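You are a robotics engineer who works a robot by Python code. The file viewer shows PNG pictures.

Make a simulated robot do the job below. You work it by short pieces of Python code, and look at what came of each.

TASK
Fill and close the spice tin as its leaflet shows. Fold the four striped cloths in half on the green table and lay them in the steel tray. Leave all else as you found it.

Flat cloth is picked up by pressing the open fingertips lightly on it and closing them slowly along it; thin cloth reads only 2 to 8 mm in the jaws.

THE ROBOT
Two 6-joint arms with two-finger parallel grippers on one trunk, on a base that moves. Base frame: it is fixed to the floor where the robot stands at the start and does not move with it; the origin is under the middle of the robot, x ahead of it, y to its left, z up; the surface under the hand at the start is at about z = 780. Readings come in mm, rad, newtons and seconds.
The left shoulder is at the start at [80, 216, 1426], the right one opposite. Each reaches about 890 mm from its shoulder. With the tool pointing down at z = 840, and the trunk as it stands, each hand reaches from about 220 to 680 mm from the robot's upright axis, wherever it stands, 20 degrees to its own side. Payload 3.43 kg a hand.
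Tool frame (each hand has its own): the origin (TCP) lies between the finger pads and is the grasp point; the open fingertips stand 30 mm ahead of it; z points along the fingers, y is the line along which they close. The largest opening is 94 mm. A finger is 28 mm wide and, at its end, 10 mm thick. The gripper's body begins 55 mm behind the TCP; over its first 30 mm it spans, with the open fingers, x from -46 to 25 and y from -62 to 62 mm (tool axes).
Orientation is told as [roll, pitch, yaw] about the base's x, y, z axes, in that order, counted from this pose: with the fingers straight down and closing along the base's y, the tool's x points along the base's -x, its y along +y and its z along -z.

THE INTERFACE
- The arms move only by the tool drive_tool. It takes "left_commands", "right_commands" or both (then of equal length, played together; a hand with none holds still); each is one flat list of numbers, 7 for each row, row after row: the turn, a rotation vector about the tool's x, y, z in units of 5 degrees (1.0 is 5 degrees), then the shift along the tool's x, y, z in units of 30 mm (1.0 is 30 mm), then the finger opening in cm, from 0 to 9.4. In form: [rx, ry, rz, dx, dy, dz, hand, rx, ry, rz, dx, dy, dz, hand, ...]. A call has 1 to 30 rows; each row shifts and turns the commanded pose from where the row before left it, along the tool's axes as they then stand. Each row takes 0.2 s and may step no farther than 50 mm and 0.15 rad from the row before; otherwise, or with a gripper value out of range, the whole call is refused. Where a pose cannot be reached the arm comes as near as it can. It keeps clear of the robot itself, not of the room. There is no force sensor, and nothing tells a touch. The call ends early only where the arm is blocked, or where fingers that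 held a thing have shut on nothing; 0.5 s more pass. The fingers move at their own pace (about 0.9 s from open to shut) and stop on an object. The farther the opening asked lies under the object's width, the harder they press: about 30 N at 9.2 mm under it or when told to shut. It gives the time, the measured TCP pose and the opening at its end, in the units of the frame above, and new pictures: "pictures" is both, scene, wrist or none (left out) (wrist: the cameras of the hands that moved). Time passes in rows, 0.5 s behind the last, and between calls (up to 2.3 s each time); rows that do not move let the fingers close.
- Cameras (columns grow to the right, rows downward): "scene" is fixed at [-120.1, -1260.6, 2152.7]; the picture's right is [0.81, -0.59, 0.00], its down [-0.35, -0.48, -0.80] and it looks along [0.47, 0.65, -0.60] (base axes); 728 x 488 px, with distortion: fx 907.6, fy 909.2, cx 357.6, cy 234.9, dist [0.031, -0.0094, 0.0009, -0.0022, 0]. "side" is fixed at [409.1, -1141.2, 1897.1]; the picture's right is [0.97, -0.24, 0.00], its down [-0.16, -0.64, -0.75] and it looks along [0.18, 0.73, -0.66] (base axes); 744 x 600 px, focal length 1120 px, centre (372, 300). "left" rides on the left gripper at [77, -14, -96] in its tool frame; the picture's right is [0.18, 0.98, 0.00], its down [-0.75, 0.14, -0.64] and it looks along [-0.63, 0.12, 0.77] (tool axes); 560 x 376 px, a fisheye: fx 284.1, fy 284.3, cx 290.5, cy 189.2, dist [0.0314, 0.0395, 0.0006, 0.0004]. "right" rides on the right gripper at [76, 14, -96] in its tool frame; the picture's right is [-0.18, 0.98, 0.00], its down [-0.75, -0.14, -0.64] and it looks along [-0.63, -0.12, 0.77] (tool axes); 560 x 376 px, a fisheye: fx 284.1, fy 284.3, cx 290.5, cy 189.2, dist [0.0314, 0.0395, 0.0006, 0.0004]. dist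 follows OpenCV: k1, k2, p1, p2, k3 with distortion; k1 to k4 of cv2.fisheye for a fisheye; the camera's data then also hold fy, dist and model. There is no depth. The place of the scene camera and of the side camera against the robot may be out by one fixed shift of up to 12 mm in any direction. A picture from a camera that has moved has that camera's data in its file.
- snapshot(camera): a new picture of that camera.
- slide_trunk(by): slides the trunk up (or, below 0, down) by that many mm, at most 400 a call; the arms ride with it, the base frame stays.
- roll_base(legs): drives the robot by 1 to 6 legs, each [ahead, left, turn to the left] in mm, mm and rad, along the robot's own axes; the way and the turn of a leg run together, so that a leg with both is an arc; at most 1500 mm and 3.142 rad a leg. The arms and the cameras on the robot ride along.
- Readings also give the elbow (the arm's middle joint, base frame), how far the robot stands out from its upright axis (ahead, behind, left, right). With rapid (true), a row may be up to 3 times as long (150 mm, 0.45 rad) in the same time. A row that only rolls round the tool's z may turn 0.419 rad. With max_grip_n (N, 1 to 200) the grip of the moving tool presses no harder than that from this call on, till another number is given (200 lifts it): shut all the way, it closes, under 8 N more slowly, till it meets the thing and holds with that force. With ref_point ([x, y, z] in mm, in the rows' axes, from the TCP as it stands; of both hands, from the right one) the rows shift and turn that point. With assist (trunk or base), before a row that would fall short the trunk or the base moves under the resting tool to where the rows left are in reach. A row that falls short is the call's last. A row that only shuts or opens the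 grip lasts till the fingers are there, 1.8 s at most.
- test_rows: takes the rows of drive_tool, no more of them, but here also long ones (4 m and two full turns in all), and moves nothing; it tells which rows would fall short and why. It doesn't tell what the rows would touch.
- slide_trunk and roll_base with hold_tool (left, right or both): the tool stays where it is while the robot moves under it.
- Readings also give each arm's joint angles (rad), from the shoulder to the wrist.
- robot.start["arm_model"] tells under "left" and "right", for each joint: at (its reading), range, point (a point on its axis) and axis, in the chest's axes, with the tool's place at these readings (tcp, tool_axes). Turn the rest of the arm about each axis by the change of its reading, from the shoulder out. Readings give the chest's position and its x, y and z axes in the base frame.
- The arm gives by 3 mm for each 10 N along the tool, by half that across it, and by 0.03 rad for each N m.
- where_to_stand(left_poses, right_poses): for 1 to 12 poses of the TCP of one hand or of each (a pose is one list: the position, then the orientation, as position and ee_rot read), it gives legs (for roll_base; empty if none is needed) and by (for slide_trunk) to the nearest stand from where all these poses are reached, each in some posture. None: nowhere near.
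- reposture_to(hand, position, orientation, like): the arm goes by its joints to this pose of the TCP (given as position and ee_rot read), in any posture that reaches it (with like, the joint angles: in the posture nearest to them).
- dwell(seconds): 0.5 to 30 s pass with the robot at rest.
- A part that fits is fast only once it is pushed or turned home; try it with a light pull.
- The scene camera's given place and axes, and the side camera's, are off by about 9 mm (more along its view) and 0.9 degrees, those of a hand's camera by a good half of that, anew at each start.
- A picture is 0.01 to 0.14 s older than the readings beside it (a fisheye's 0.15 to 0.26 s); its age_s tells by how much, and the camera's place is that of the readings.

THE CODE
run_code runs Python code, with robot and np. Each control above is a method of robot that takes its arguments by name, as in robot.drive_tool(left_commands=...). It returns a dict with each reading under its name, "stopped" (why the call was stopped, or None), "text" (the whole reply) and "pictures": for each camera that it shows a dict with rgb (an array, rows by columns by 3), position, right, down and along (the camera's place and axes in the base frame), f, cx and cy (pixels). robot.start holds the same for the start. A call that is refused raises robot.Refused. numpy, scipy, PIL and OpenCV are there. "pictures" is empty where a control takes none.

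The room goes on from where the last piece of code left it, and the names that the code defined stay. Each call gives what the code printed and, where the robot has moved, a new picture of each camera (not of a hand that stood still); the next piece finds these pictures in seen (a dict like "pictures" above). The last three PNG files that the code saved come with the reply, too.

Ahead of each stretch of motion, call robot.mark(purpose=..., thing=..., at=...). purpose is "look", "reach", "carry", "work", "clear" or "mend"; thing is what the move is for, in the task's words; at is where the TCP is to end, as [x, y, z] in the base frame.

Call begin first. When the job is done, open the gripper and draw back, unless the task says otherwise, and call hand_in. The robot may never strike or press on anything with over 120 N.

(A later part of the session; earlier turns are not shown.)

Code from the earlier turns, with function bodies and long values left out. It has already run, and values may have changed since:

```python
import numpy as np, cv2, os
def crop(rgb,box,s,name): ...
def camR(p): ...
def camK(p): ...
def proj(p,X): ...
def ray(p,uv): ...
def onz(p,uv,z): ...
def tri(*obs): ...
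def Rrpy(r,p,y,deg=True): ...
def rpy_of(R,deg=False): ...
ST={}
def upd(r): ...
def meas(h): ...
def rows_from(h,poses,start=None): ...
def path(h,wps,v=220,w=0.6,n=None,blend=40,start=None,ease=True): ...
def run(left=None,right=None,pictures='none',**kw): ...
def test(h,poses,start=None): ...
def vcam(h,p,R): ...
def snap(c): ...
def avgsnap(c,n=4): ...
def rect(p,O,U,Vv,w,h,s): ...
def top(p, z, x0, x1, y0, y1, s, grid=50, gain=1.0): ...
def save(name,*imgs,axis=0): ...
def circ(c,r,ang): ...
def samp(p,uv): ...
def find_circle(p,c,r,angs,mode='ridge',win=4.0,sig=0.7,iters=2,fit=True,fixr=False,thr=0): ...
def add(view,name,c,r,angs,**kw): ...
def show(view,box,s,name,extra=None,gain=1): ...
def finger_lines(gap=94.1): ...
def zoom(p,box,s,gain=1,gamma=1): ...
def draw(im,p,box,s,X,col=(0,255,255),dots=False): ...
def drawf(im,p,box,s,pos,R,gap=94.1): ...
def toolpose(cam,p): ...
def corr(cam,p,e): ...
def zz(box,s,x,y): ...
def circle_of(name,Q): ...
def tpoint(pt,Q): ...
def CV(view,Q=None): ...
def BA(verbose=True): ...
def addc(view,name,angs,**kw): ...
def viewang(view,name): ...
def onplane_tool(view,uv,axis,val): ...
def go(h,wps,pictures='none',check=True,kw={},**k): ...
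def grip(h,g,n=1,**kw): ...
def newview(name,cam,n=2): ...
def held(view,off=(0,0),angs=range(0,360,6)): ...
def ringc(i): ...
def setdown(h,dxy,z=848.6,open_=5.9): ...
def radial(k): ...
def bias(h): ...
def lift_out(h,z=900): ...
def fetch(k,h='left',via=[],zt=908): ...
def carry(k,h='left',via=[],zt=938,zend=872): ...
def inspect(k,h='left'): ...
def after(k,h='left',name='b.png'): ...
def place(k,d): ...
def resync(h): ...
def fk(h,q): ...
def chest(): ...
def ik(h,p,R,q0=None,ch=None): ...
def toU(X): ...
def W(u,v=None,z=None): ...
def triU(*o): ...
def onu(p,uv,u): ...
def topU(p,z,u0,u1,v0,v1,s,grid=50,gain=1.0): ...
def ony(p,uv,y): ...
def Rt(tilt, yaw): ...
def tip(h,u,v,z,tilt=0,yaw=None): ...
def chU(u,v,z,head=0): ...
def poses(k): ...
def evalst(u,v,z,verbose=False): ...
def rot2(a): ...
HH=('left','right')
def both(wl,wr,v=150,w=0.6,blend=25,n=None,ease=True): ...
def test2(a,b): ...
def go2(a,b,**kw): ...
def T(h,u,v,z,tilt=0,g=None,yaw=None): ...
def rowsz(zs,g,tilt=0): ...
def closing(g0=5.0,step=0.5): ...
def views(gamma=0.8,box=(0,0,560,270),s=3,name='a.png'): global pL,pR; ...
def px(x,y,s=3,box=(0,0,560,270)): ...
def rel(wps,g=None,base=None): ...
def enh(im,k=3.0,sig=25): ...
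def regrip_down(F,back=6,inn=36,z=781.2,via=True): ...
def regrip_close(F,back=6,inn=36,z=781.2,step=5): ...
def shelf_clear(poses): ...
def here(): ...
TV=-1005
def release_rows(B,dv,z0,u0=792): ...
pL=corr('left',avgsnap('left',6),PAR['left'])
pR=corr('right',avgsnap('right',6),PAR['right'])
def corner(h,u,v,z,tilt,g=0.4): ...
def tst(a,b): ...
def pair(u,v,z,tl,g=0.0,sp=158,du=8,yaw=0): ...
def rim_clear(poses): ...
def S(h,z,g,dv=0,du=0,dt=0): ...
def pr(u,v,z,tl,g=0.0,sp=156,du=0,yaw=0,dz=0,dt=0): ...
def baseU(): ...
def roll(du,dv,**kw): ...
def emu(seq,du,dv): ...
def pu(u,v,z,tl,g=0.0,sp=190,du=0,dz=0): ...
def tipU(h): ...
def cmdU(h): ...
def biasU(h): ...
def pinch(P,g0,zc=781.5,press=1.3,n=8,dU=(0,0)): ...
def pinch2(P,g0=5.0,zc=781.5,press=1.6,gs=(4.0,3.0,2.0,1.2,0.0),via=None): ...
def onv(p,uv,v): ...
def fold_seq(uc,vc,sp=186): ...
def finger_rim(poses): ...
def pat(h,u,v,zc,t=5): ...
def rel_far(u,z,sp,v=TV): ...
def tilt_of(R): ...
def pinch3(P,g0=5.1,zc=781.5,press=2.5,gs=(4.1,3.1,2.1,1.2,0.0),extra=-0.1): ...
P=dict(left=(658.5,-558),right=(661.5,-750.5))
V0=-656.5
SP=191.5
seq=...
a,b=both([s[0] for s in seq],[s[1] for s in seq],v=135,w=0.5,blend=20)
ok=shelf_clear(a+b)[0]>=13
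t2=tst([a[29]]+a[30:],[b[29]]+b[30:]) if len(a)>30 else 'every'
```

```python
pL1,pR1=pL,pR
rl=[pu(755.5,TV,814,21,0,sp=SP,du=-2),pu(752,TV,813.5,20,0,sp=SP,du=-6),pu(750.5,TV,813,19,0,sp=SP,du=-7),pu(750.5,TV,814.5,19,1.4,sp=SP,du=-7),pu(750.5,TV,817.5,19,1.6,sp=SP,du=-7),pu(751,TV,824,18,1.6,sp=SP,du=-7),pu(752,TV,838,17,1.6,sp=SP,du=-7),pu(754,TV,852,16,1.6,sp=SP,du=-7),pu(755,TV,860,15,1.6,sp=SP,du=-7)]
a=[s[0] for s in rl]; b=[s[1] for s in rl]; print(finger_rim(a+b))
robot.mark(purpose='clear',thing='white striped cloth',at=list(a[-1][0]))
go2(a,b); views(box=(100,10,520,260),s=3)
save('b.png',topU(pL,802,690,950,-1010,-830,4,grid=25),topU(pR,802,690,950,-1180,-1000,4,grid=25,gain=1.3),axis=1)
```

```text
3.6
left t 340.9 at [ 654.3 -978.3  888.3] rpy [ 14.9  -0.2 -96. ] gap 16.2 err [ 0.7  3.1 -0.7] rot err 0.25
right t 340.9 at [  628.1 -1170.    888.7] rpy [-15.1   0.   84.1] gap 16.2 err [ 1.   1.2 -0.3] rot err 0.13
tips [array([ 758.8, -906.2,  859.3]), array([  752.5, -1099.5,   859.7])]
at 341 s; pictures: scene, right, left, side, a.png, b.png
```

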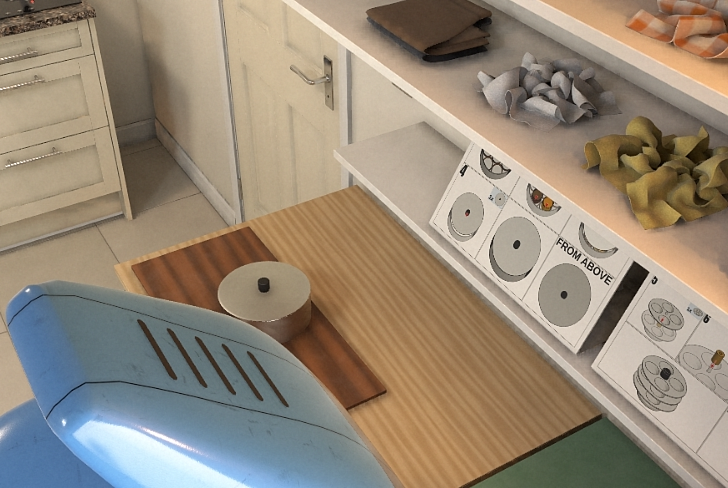

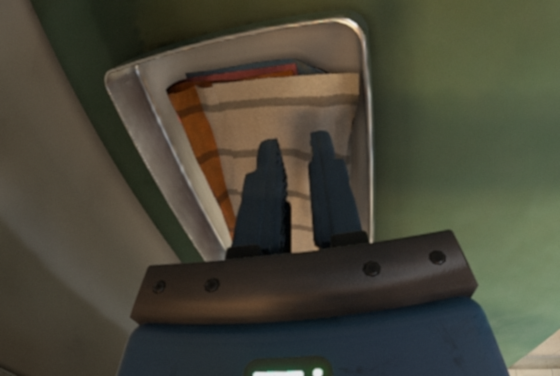

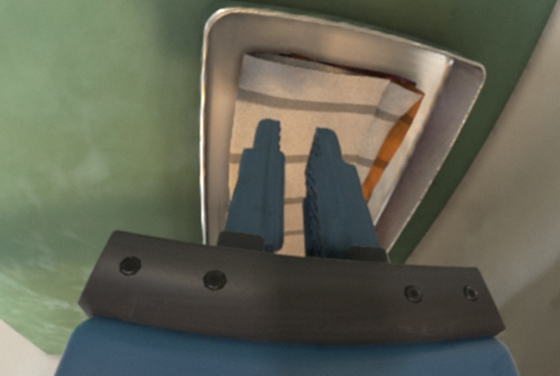

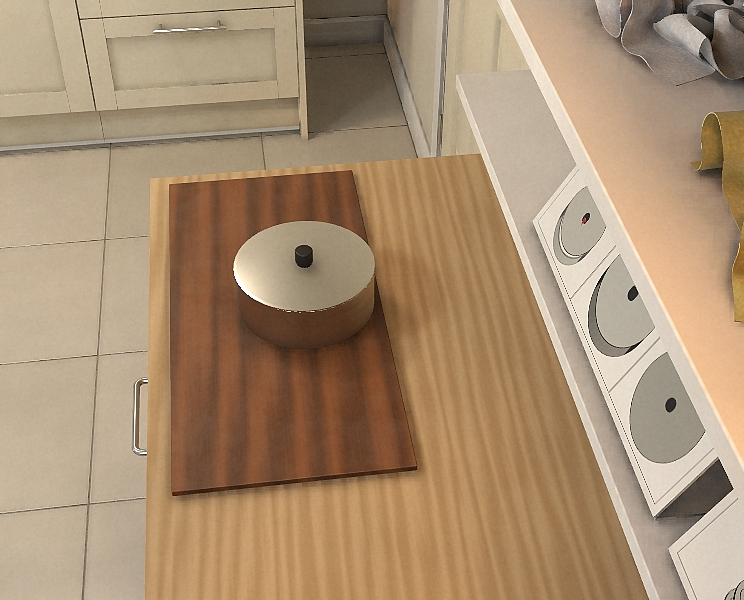

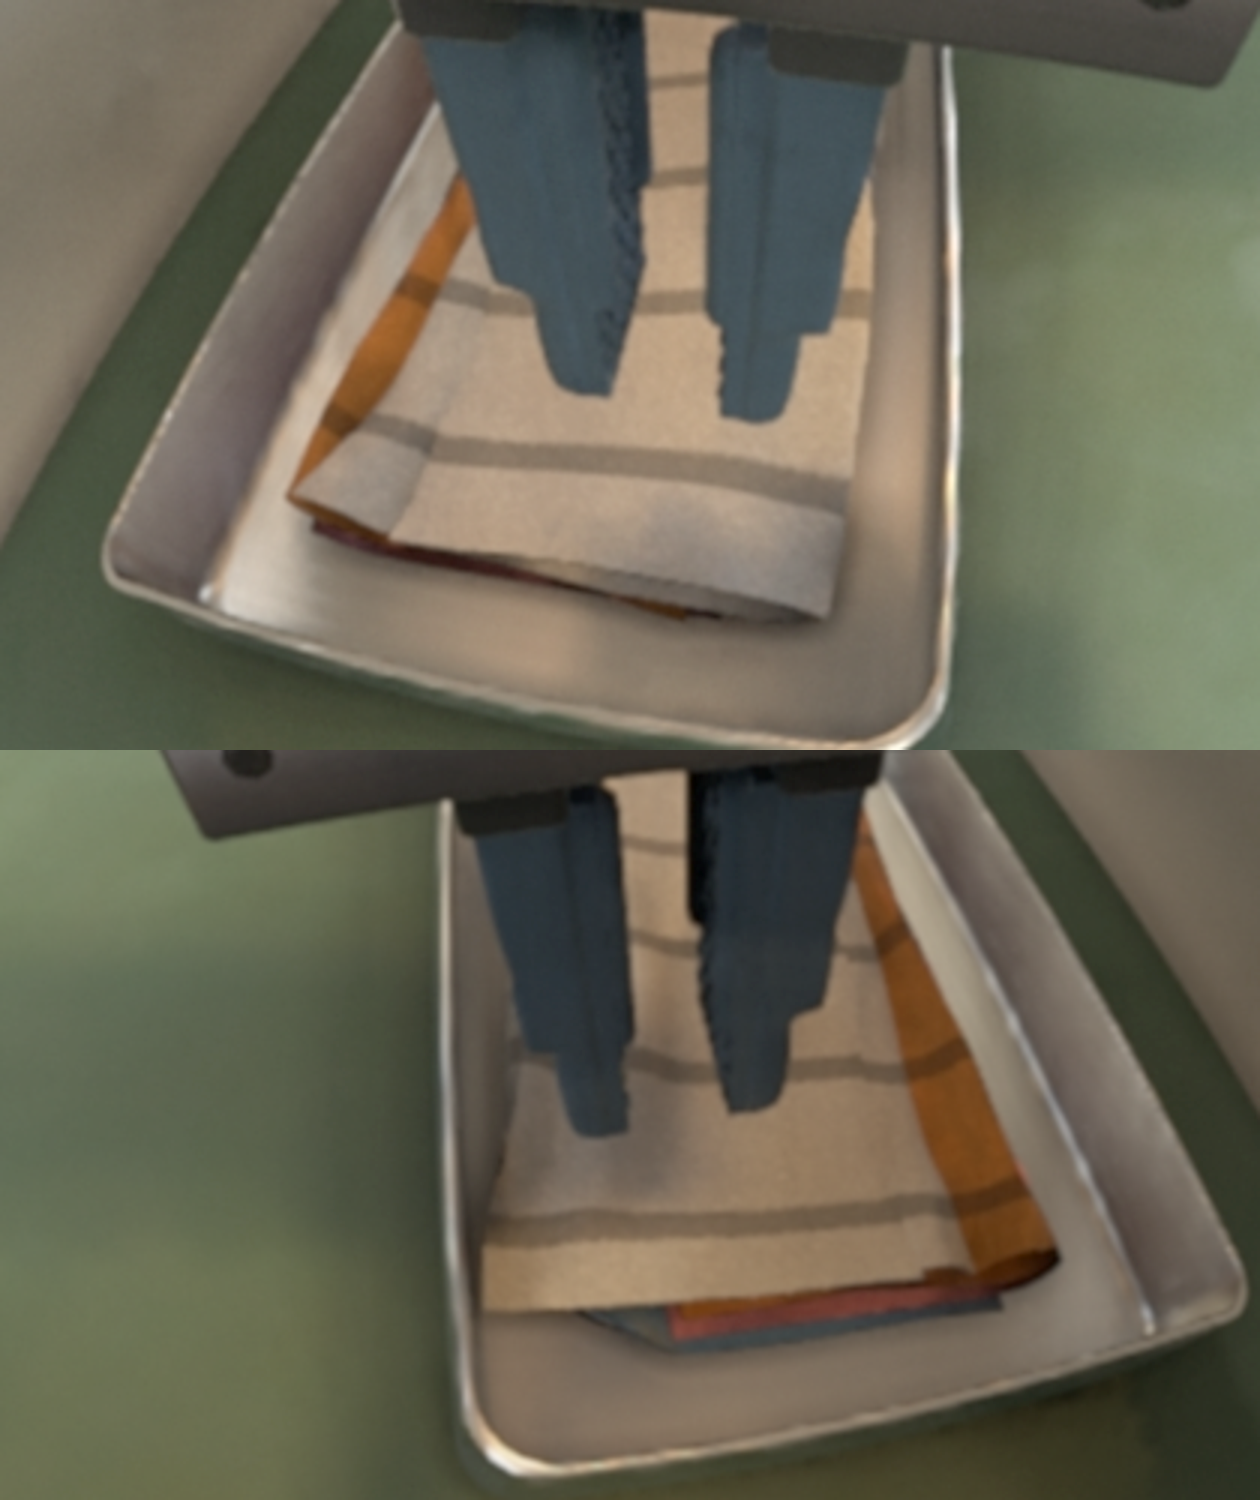

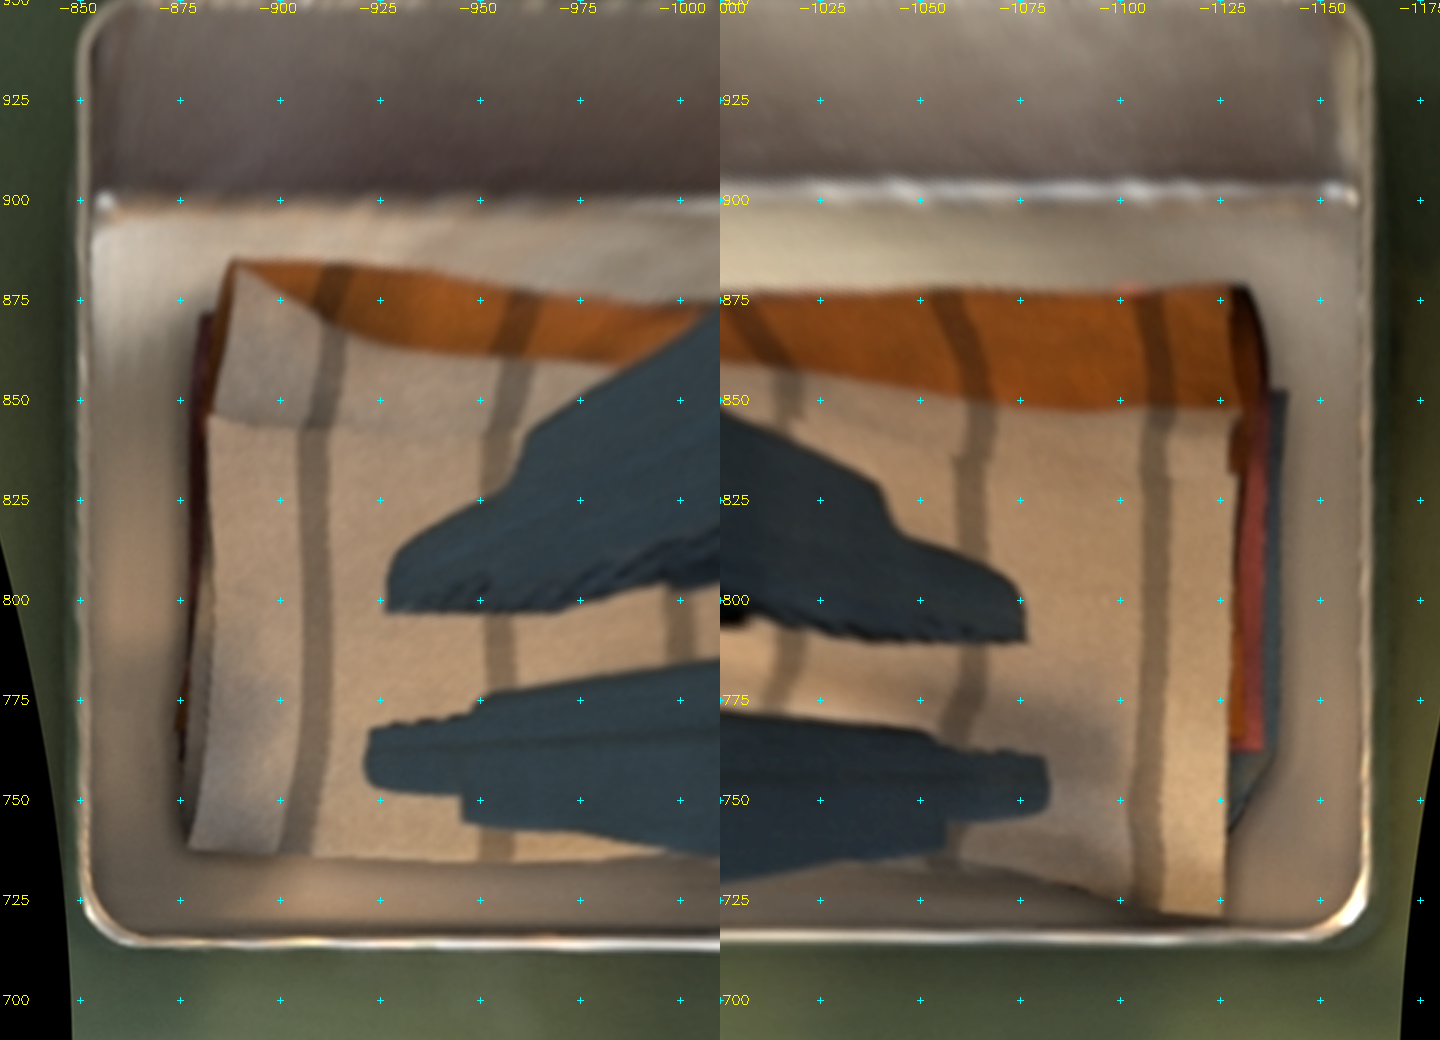

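```python
pL2,pR2=pL,pR
seq=[pu(740,TV,890,19,4.0,sp=SP,du=-4),pu(672,TV+6,925,26,7.0,sp=200)]
a,b=both([s[0] for s in seq],[s[1] for s in seq],v=140,blend=20)
robot.mark(purpose='clear',thing='the four folded cloths in the steel tray',at=list(a[-1][0]))
go2(a,b); views(box=(100,10,520,260),s=3)
save('b.png',topU(pL,802,690,950,-1180,-830,2.6,grid=25),topU(pR,802,690,950,-1180,-830,2.6,grid=25,gain=1.3))
```

```text
left t 342.7 at [ 563.7 -958.9  952.2] rpy [ 25.9   0.  -95.9] gap 70.0 err [0.4 2.9 0.2] rot err 0.11
right t 342.7 at [  543.4 -1159.1   952. ] rpy [-25.8   0.2  84.1] gap 69.6 err [0.6 1.6 0. ] rot err 0.32
tips [array([ 672.1, -896.1,  925.2]), array([  672.3, -1097.4,   925. ])]
at 343 s; pictures: scene, right, left, side, a.png, b.png
```

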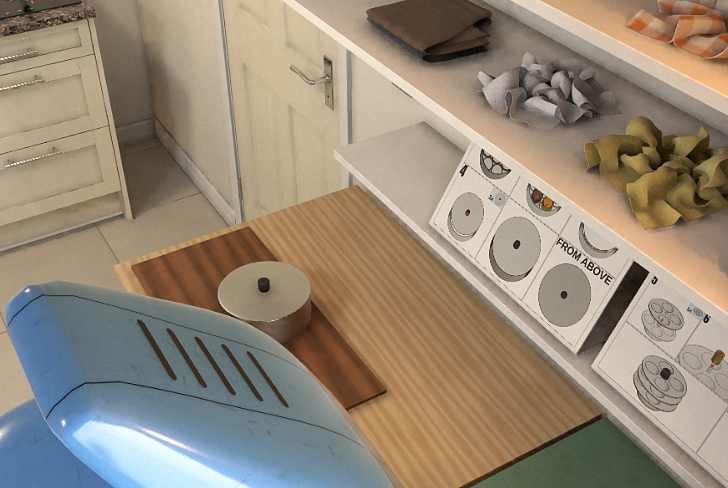

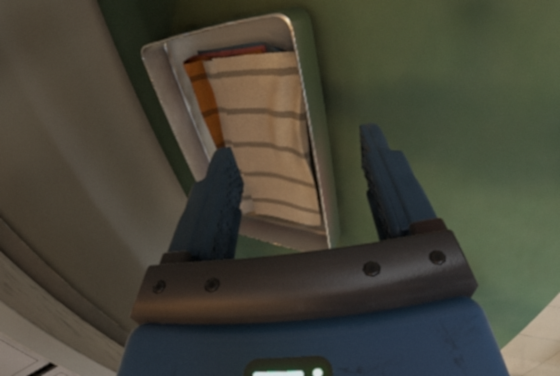

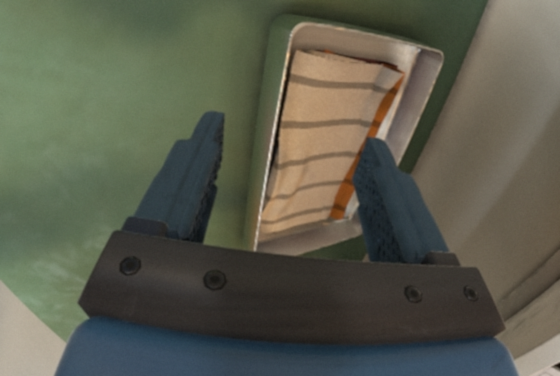

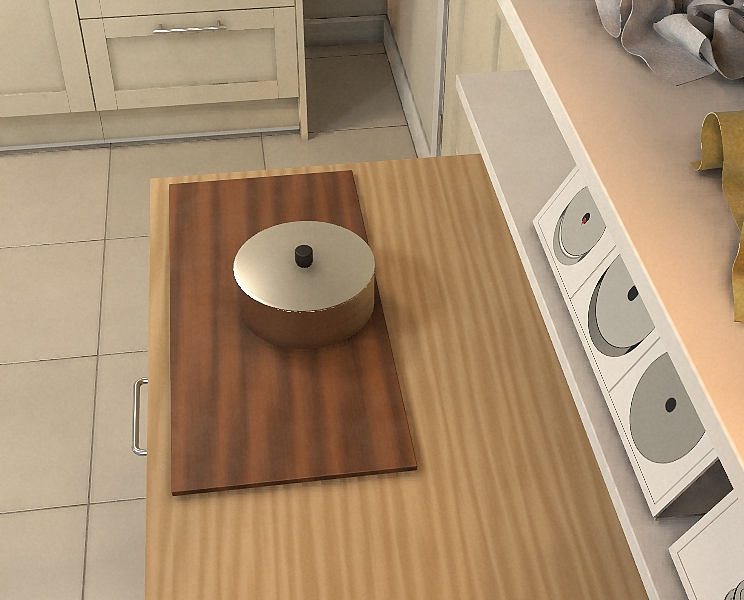

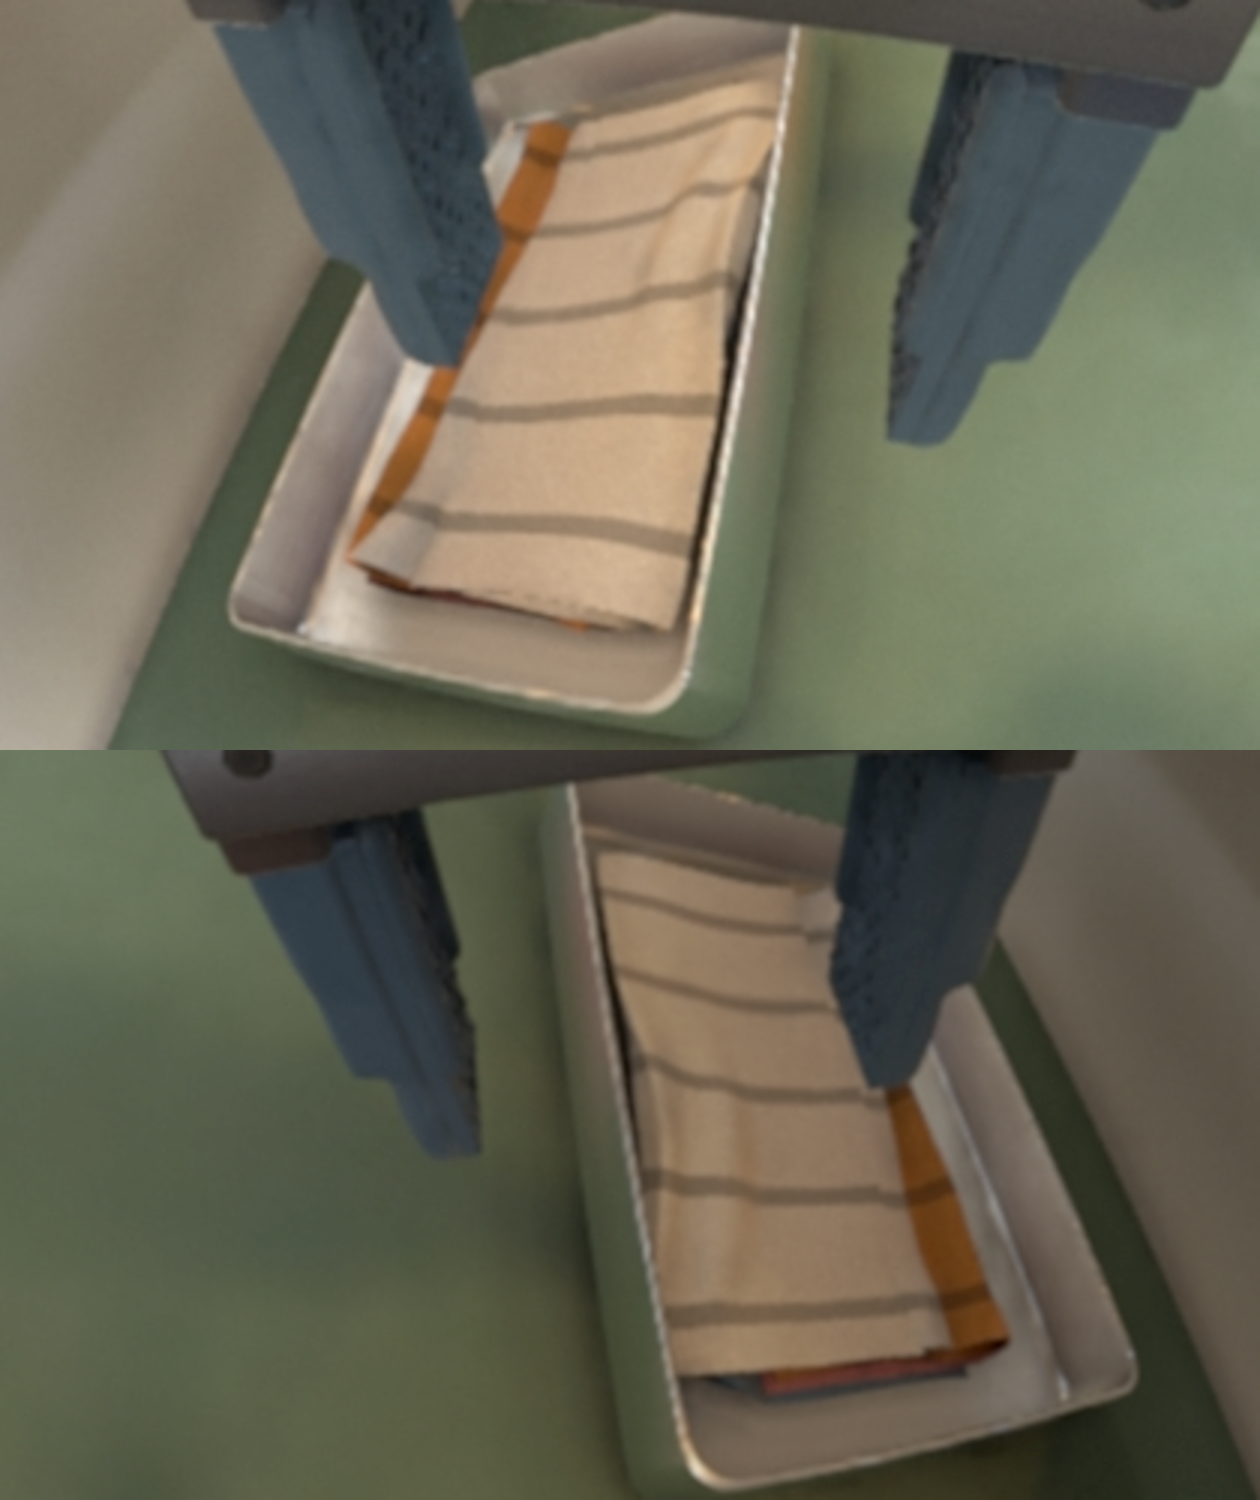

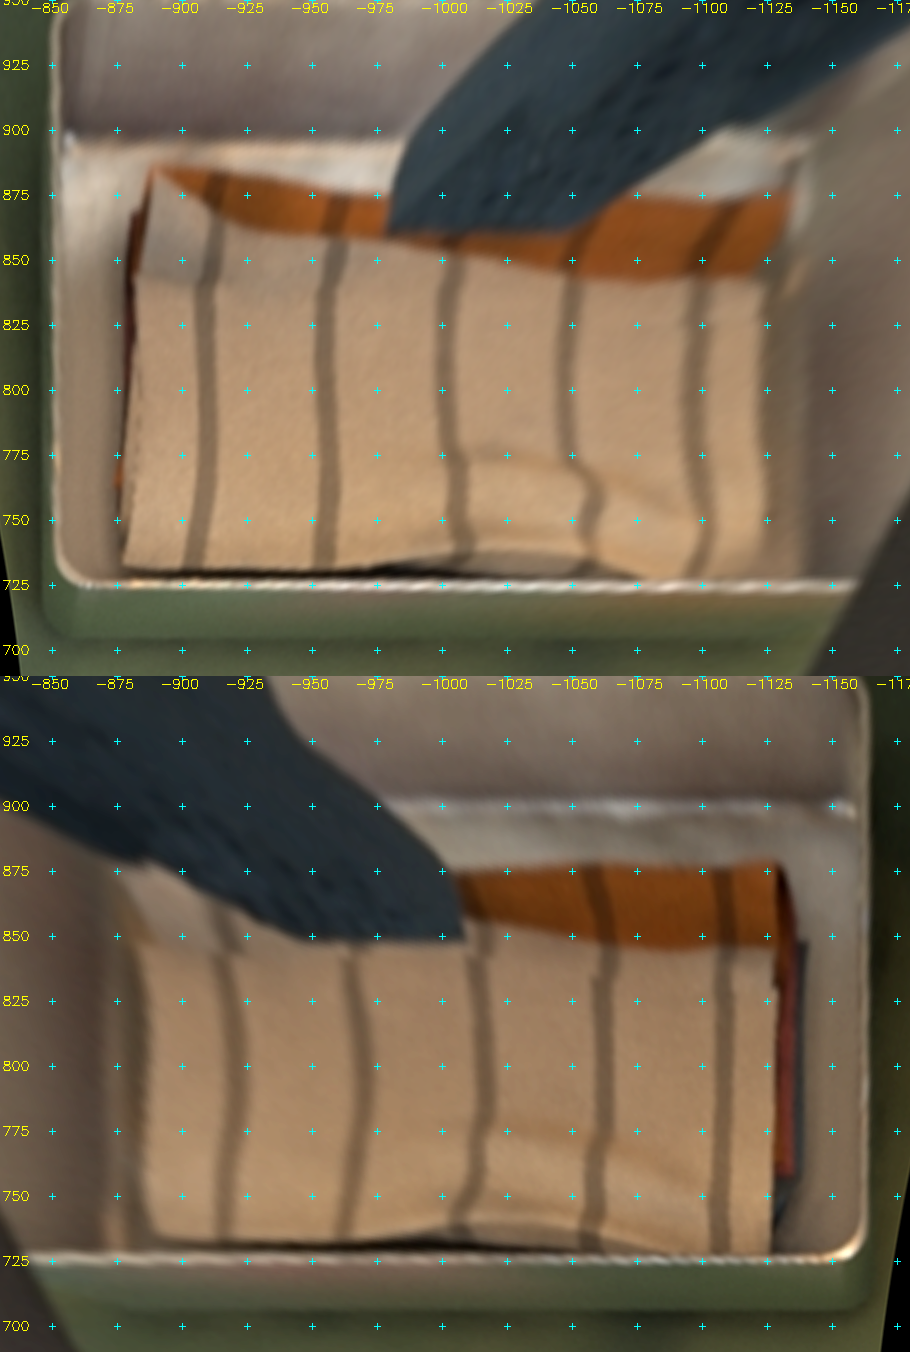

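```python
bx=(100,10,520,260)
def P3(x,y): return px(x,y,3,bx)
def tr(nm,*obs):
    try: X,e=triU(*obs)
    except Exception as ex: print(nm,'ERR',ex); return None
    print(nm,np.round(X,1),np.round(e,2)); return X
A=tr('L bottom corner',(pL2,P3(293,494)),(pL,P3(354,558)))
B=tr('L top corner',(pL2,P3(390,540)),(pL,P3(412,584)))
tr('L fold corner',(pL2,P3(826,616)),(pL,P3(671,630)))
tr('stripe1 top edge',(pL,P3(438,517)),(pR,P3(808,935)),(pL2,P3(433,442)))
tr('stripe1 bottom edge',(pL,P3(392,507)),(pL2,P3(356,422)))
tr('orange corner',(pL2,P3(287,492)),(pL,P3(347,560)))
C=tr('R bottom corner',(pR2,P3(972,1273)),(pR,P3(948,1346)))
D=tr('R top corner',(pR2,P3(926,1283)),(pR,P3(924,1356)))
print(np.linalg.norm(A-B),np.linalg.norm(C-D))
save('a.png',zoom(pL2,(365,65,435,125),12,gamma=0.8)[::-1,::-1],zoom(pL,(355,45,425,105),12,gamma=0.8)[::-1,::-1],axis=1)
```

```text
L bottom corner [ 891.8 -891.9  793. ] [[-0.  -0.1]
 [ 0.   0.1]]
L top corner [ 851.5 -884.   794.8] [[-0.   0.3]
 [ 0.  -0.2]]
L fold corner [ 740.3 -880.2  789. ] [[ 0.  -0.5]
 [-0.   0.3]]
stripe1 top edge [ 848.5 -912.4  796.7] [[ 0.5  0.3]
 [ 1.  -0.3]
 [ 1.1  0.4]]
stripe1 bottom edge [ 875.7 -915.2  796.7] [[ 0.1  0.3]
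 [-0.1 -0.4]]
orange corner [ 884.8 -888.6  802.2] [[-0.  -0.8]
 [ 0.1  0.6]]
R bottom corner [  862.1 -1123.6   782.5] [[-0.1  0.8]
 [ 0.1 -0.6]]
R top corner [  837.6 -1127.9   793.3] [[-0.   0.2]
 [ 0.  -0.1]]
41.163700459356775 27.115442972171977
at 343 s; pictures: a.png
```

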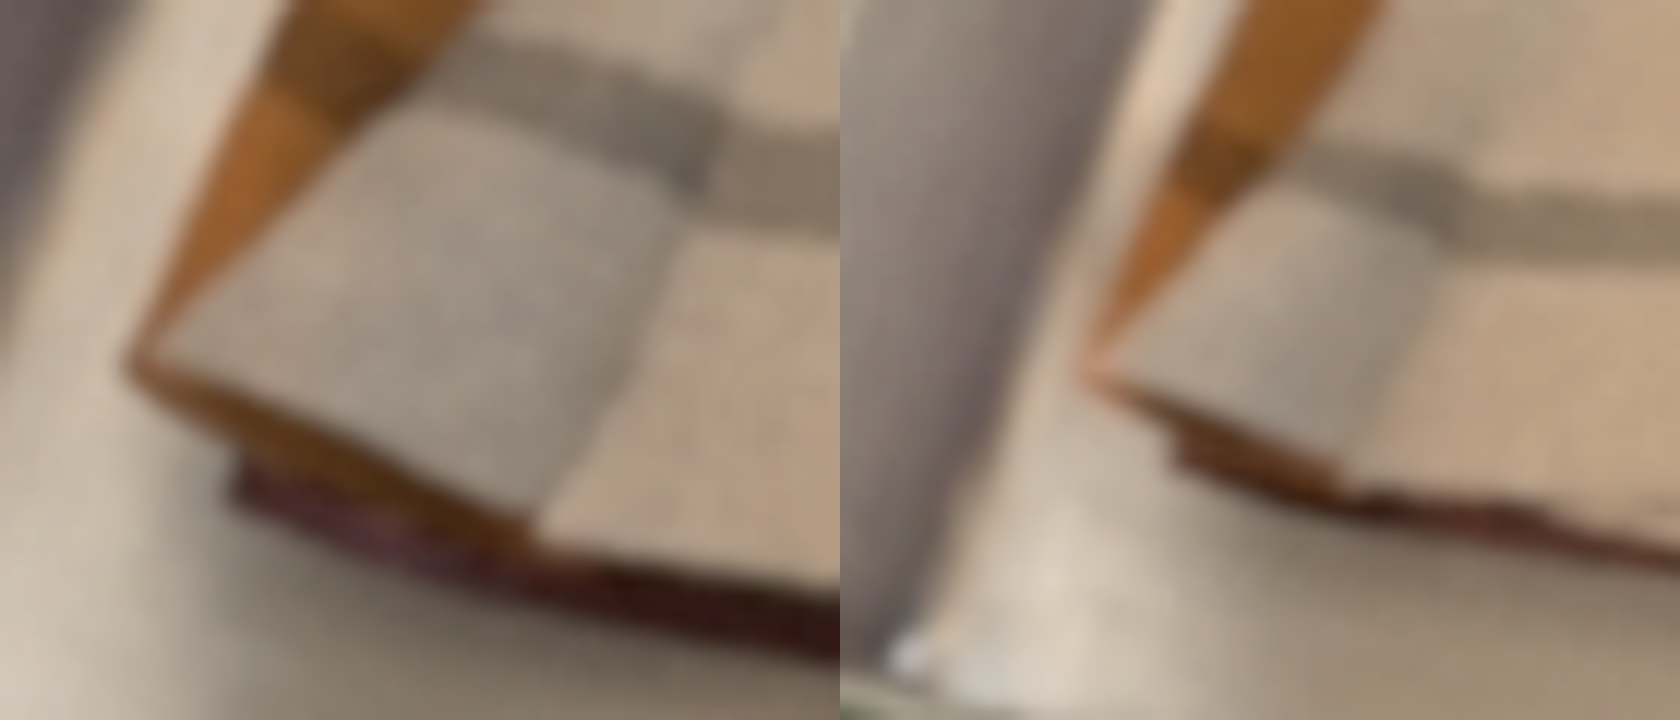

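```python
ps=avgsnap('scene',4); pd=avgsnap('side',4)
save('a.png',zoom(ps,(410,120,728,440),4))
save('b.png',zoom(pd,(200,190,420,380),5),zoom(ps,(180,230,356,382),6.25),axis=1)
for nm,p,q in (('tray near-left rim',pL,(680,700)),('tray far-left rim',pL,(232,618)),('tray near-right rim',pR,(700,1480)),('tray far-right rim',pR,(1135,1385))):
    print(nm,toU(onz(p,P3(*q),821)[0]).round(0))
print([ST[h+'_finger_gap'] for h in HH],[tipU(h).round() for h in HH])
```

```text
tray near-left rim [ 715. -854.  821.]
tray far-left rim [ 918. -851.  821.]
tray near-right rim [  718. -1161.   821.]
tray far-right rim [  920. -1163.   821.]
[70.0, 69.6] [array([ 672., -896.,  925.]), array([  672., -1097.,   925.])]
at 343 s; pictures: a.png
```

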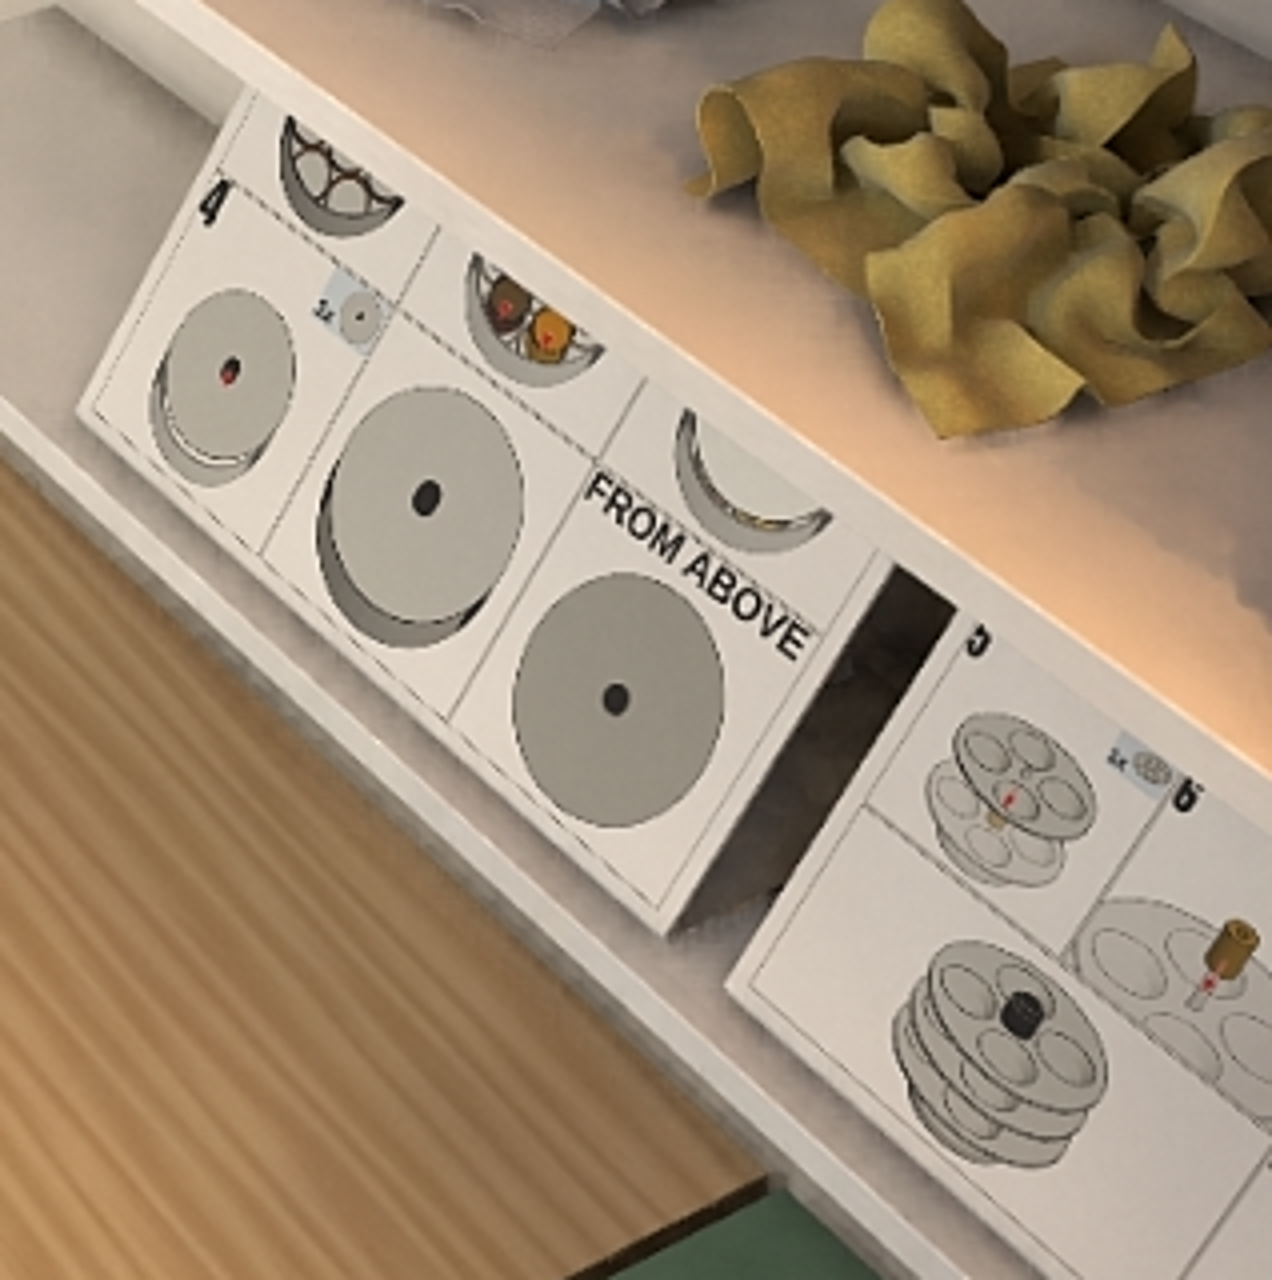

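View b.png

```text
The path b.png is not an absolute path, it should start with `/`. Maybe you meant /b.png?
```

```python
save('c.png',zoom(pd,(215,200,395,370),6))
```

```text
at 343 s; pictures: c.png
```

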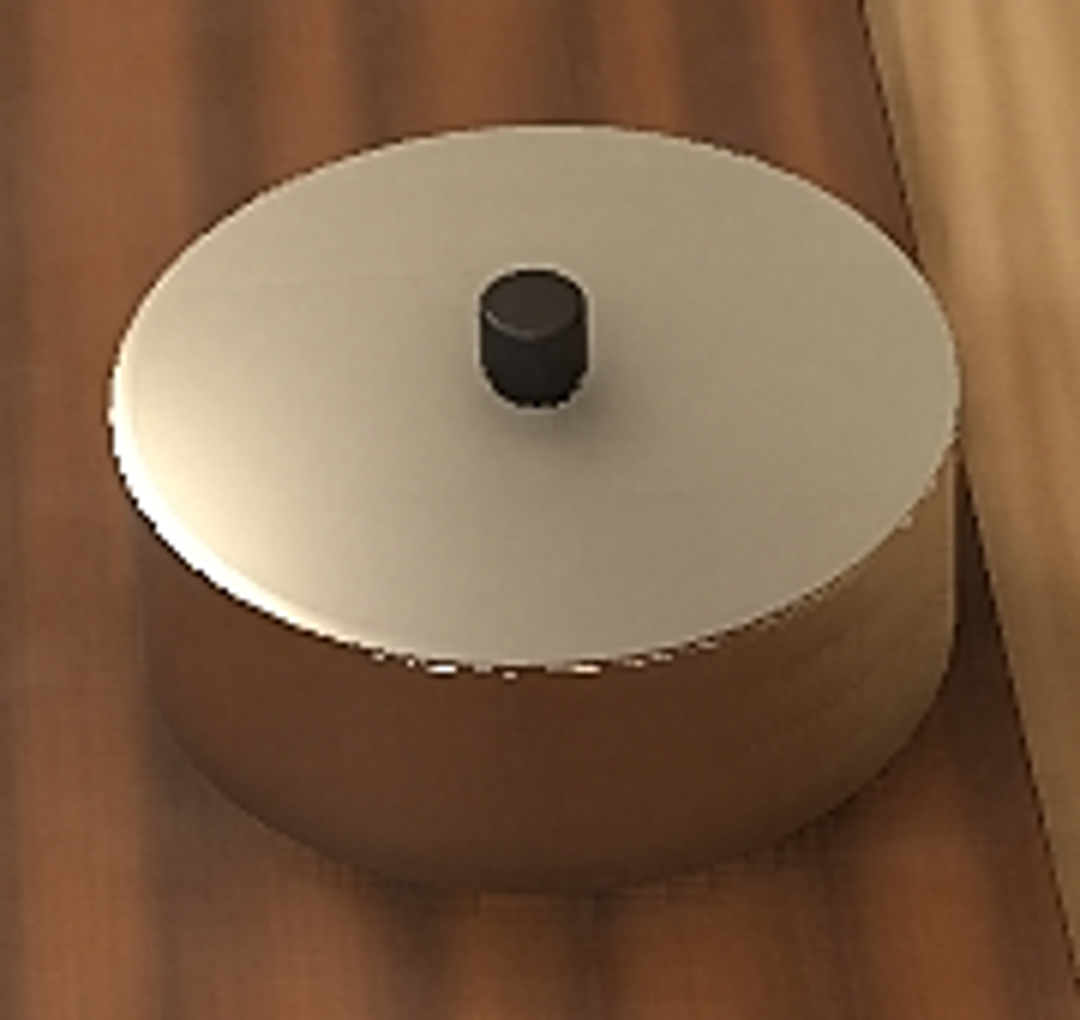

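Request:
hand_in()

```text
Handed in.
```

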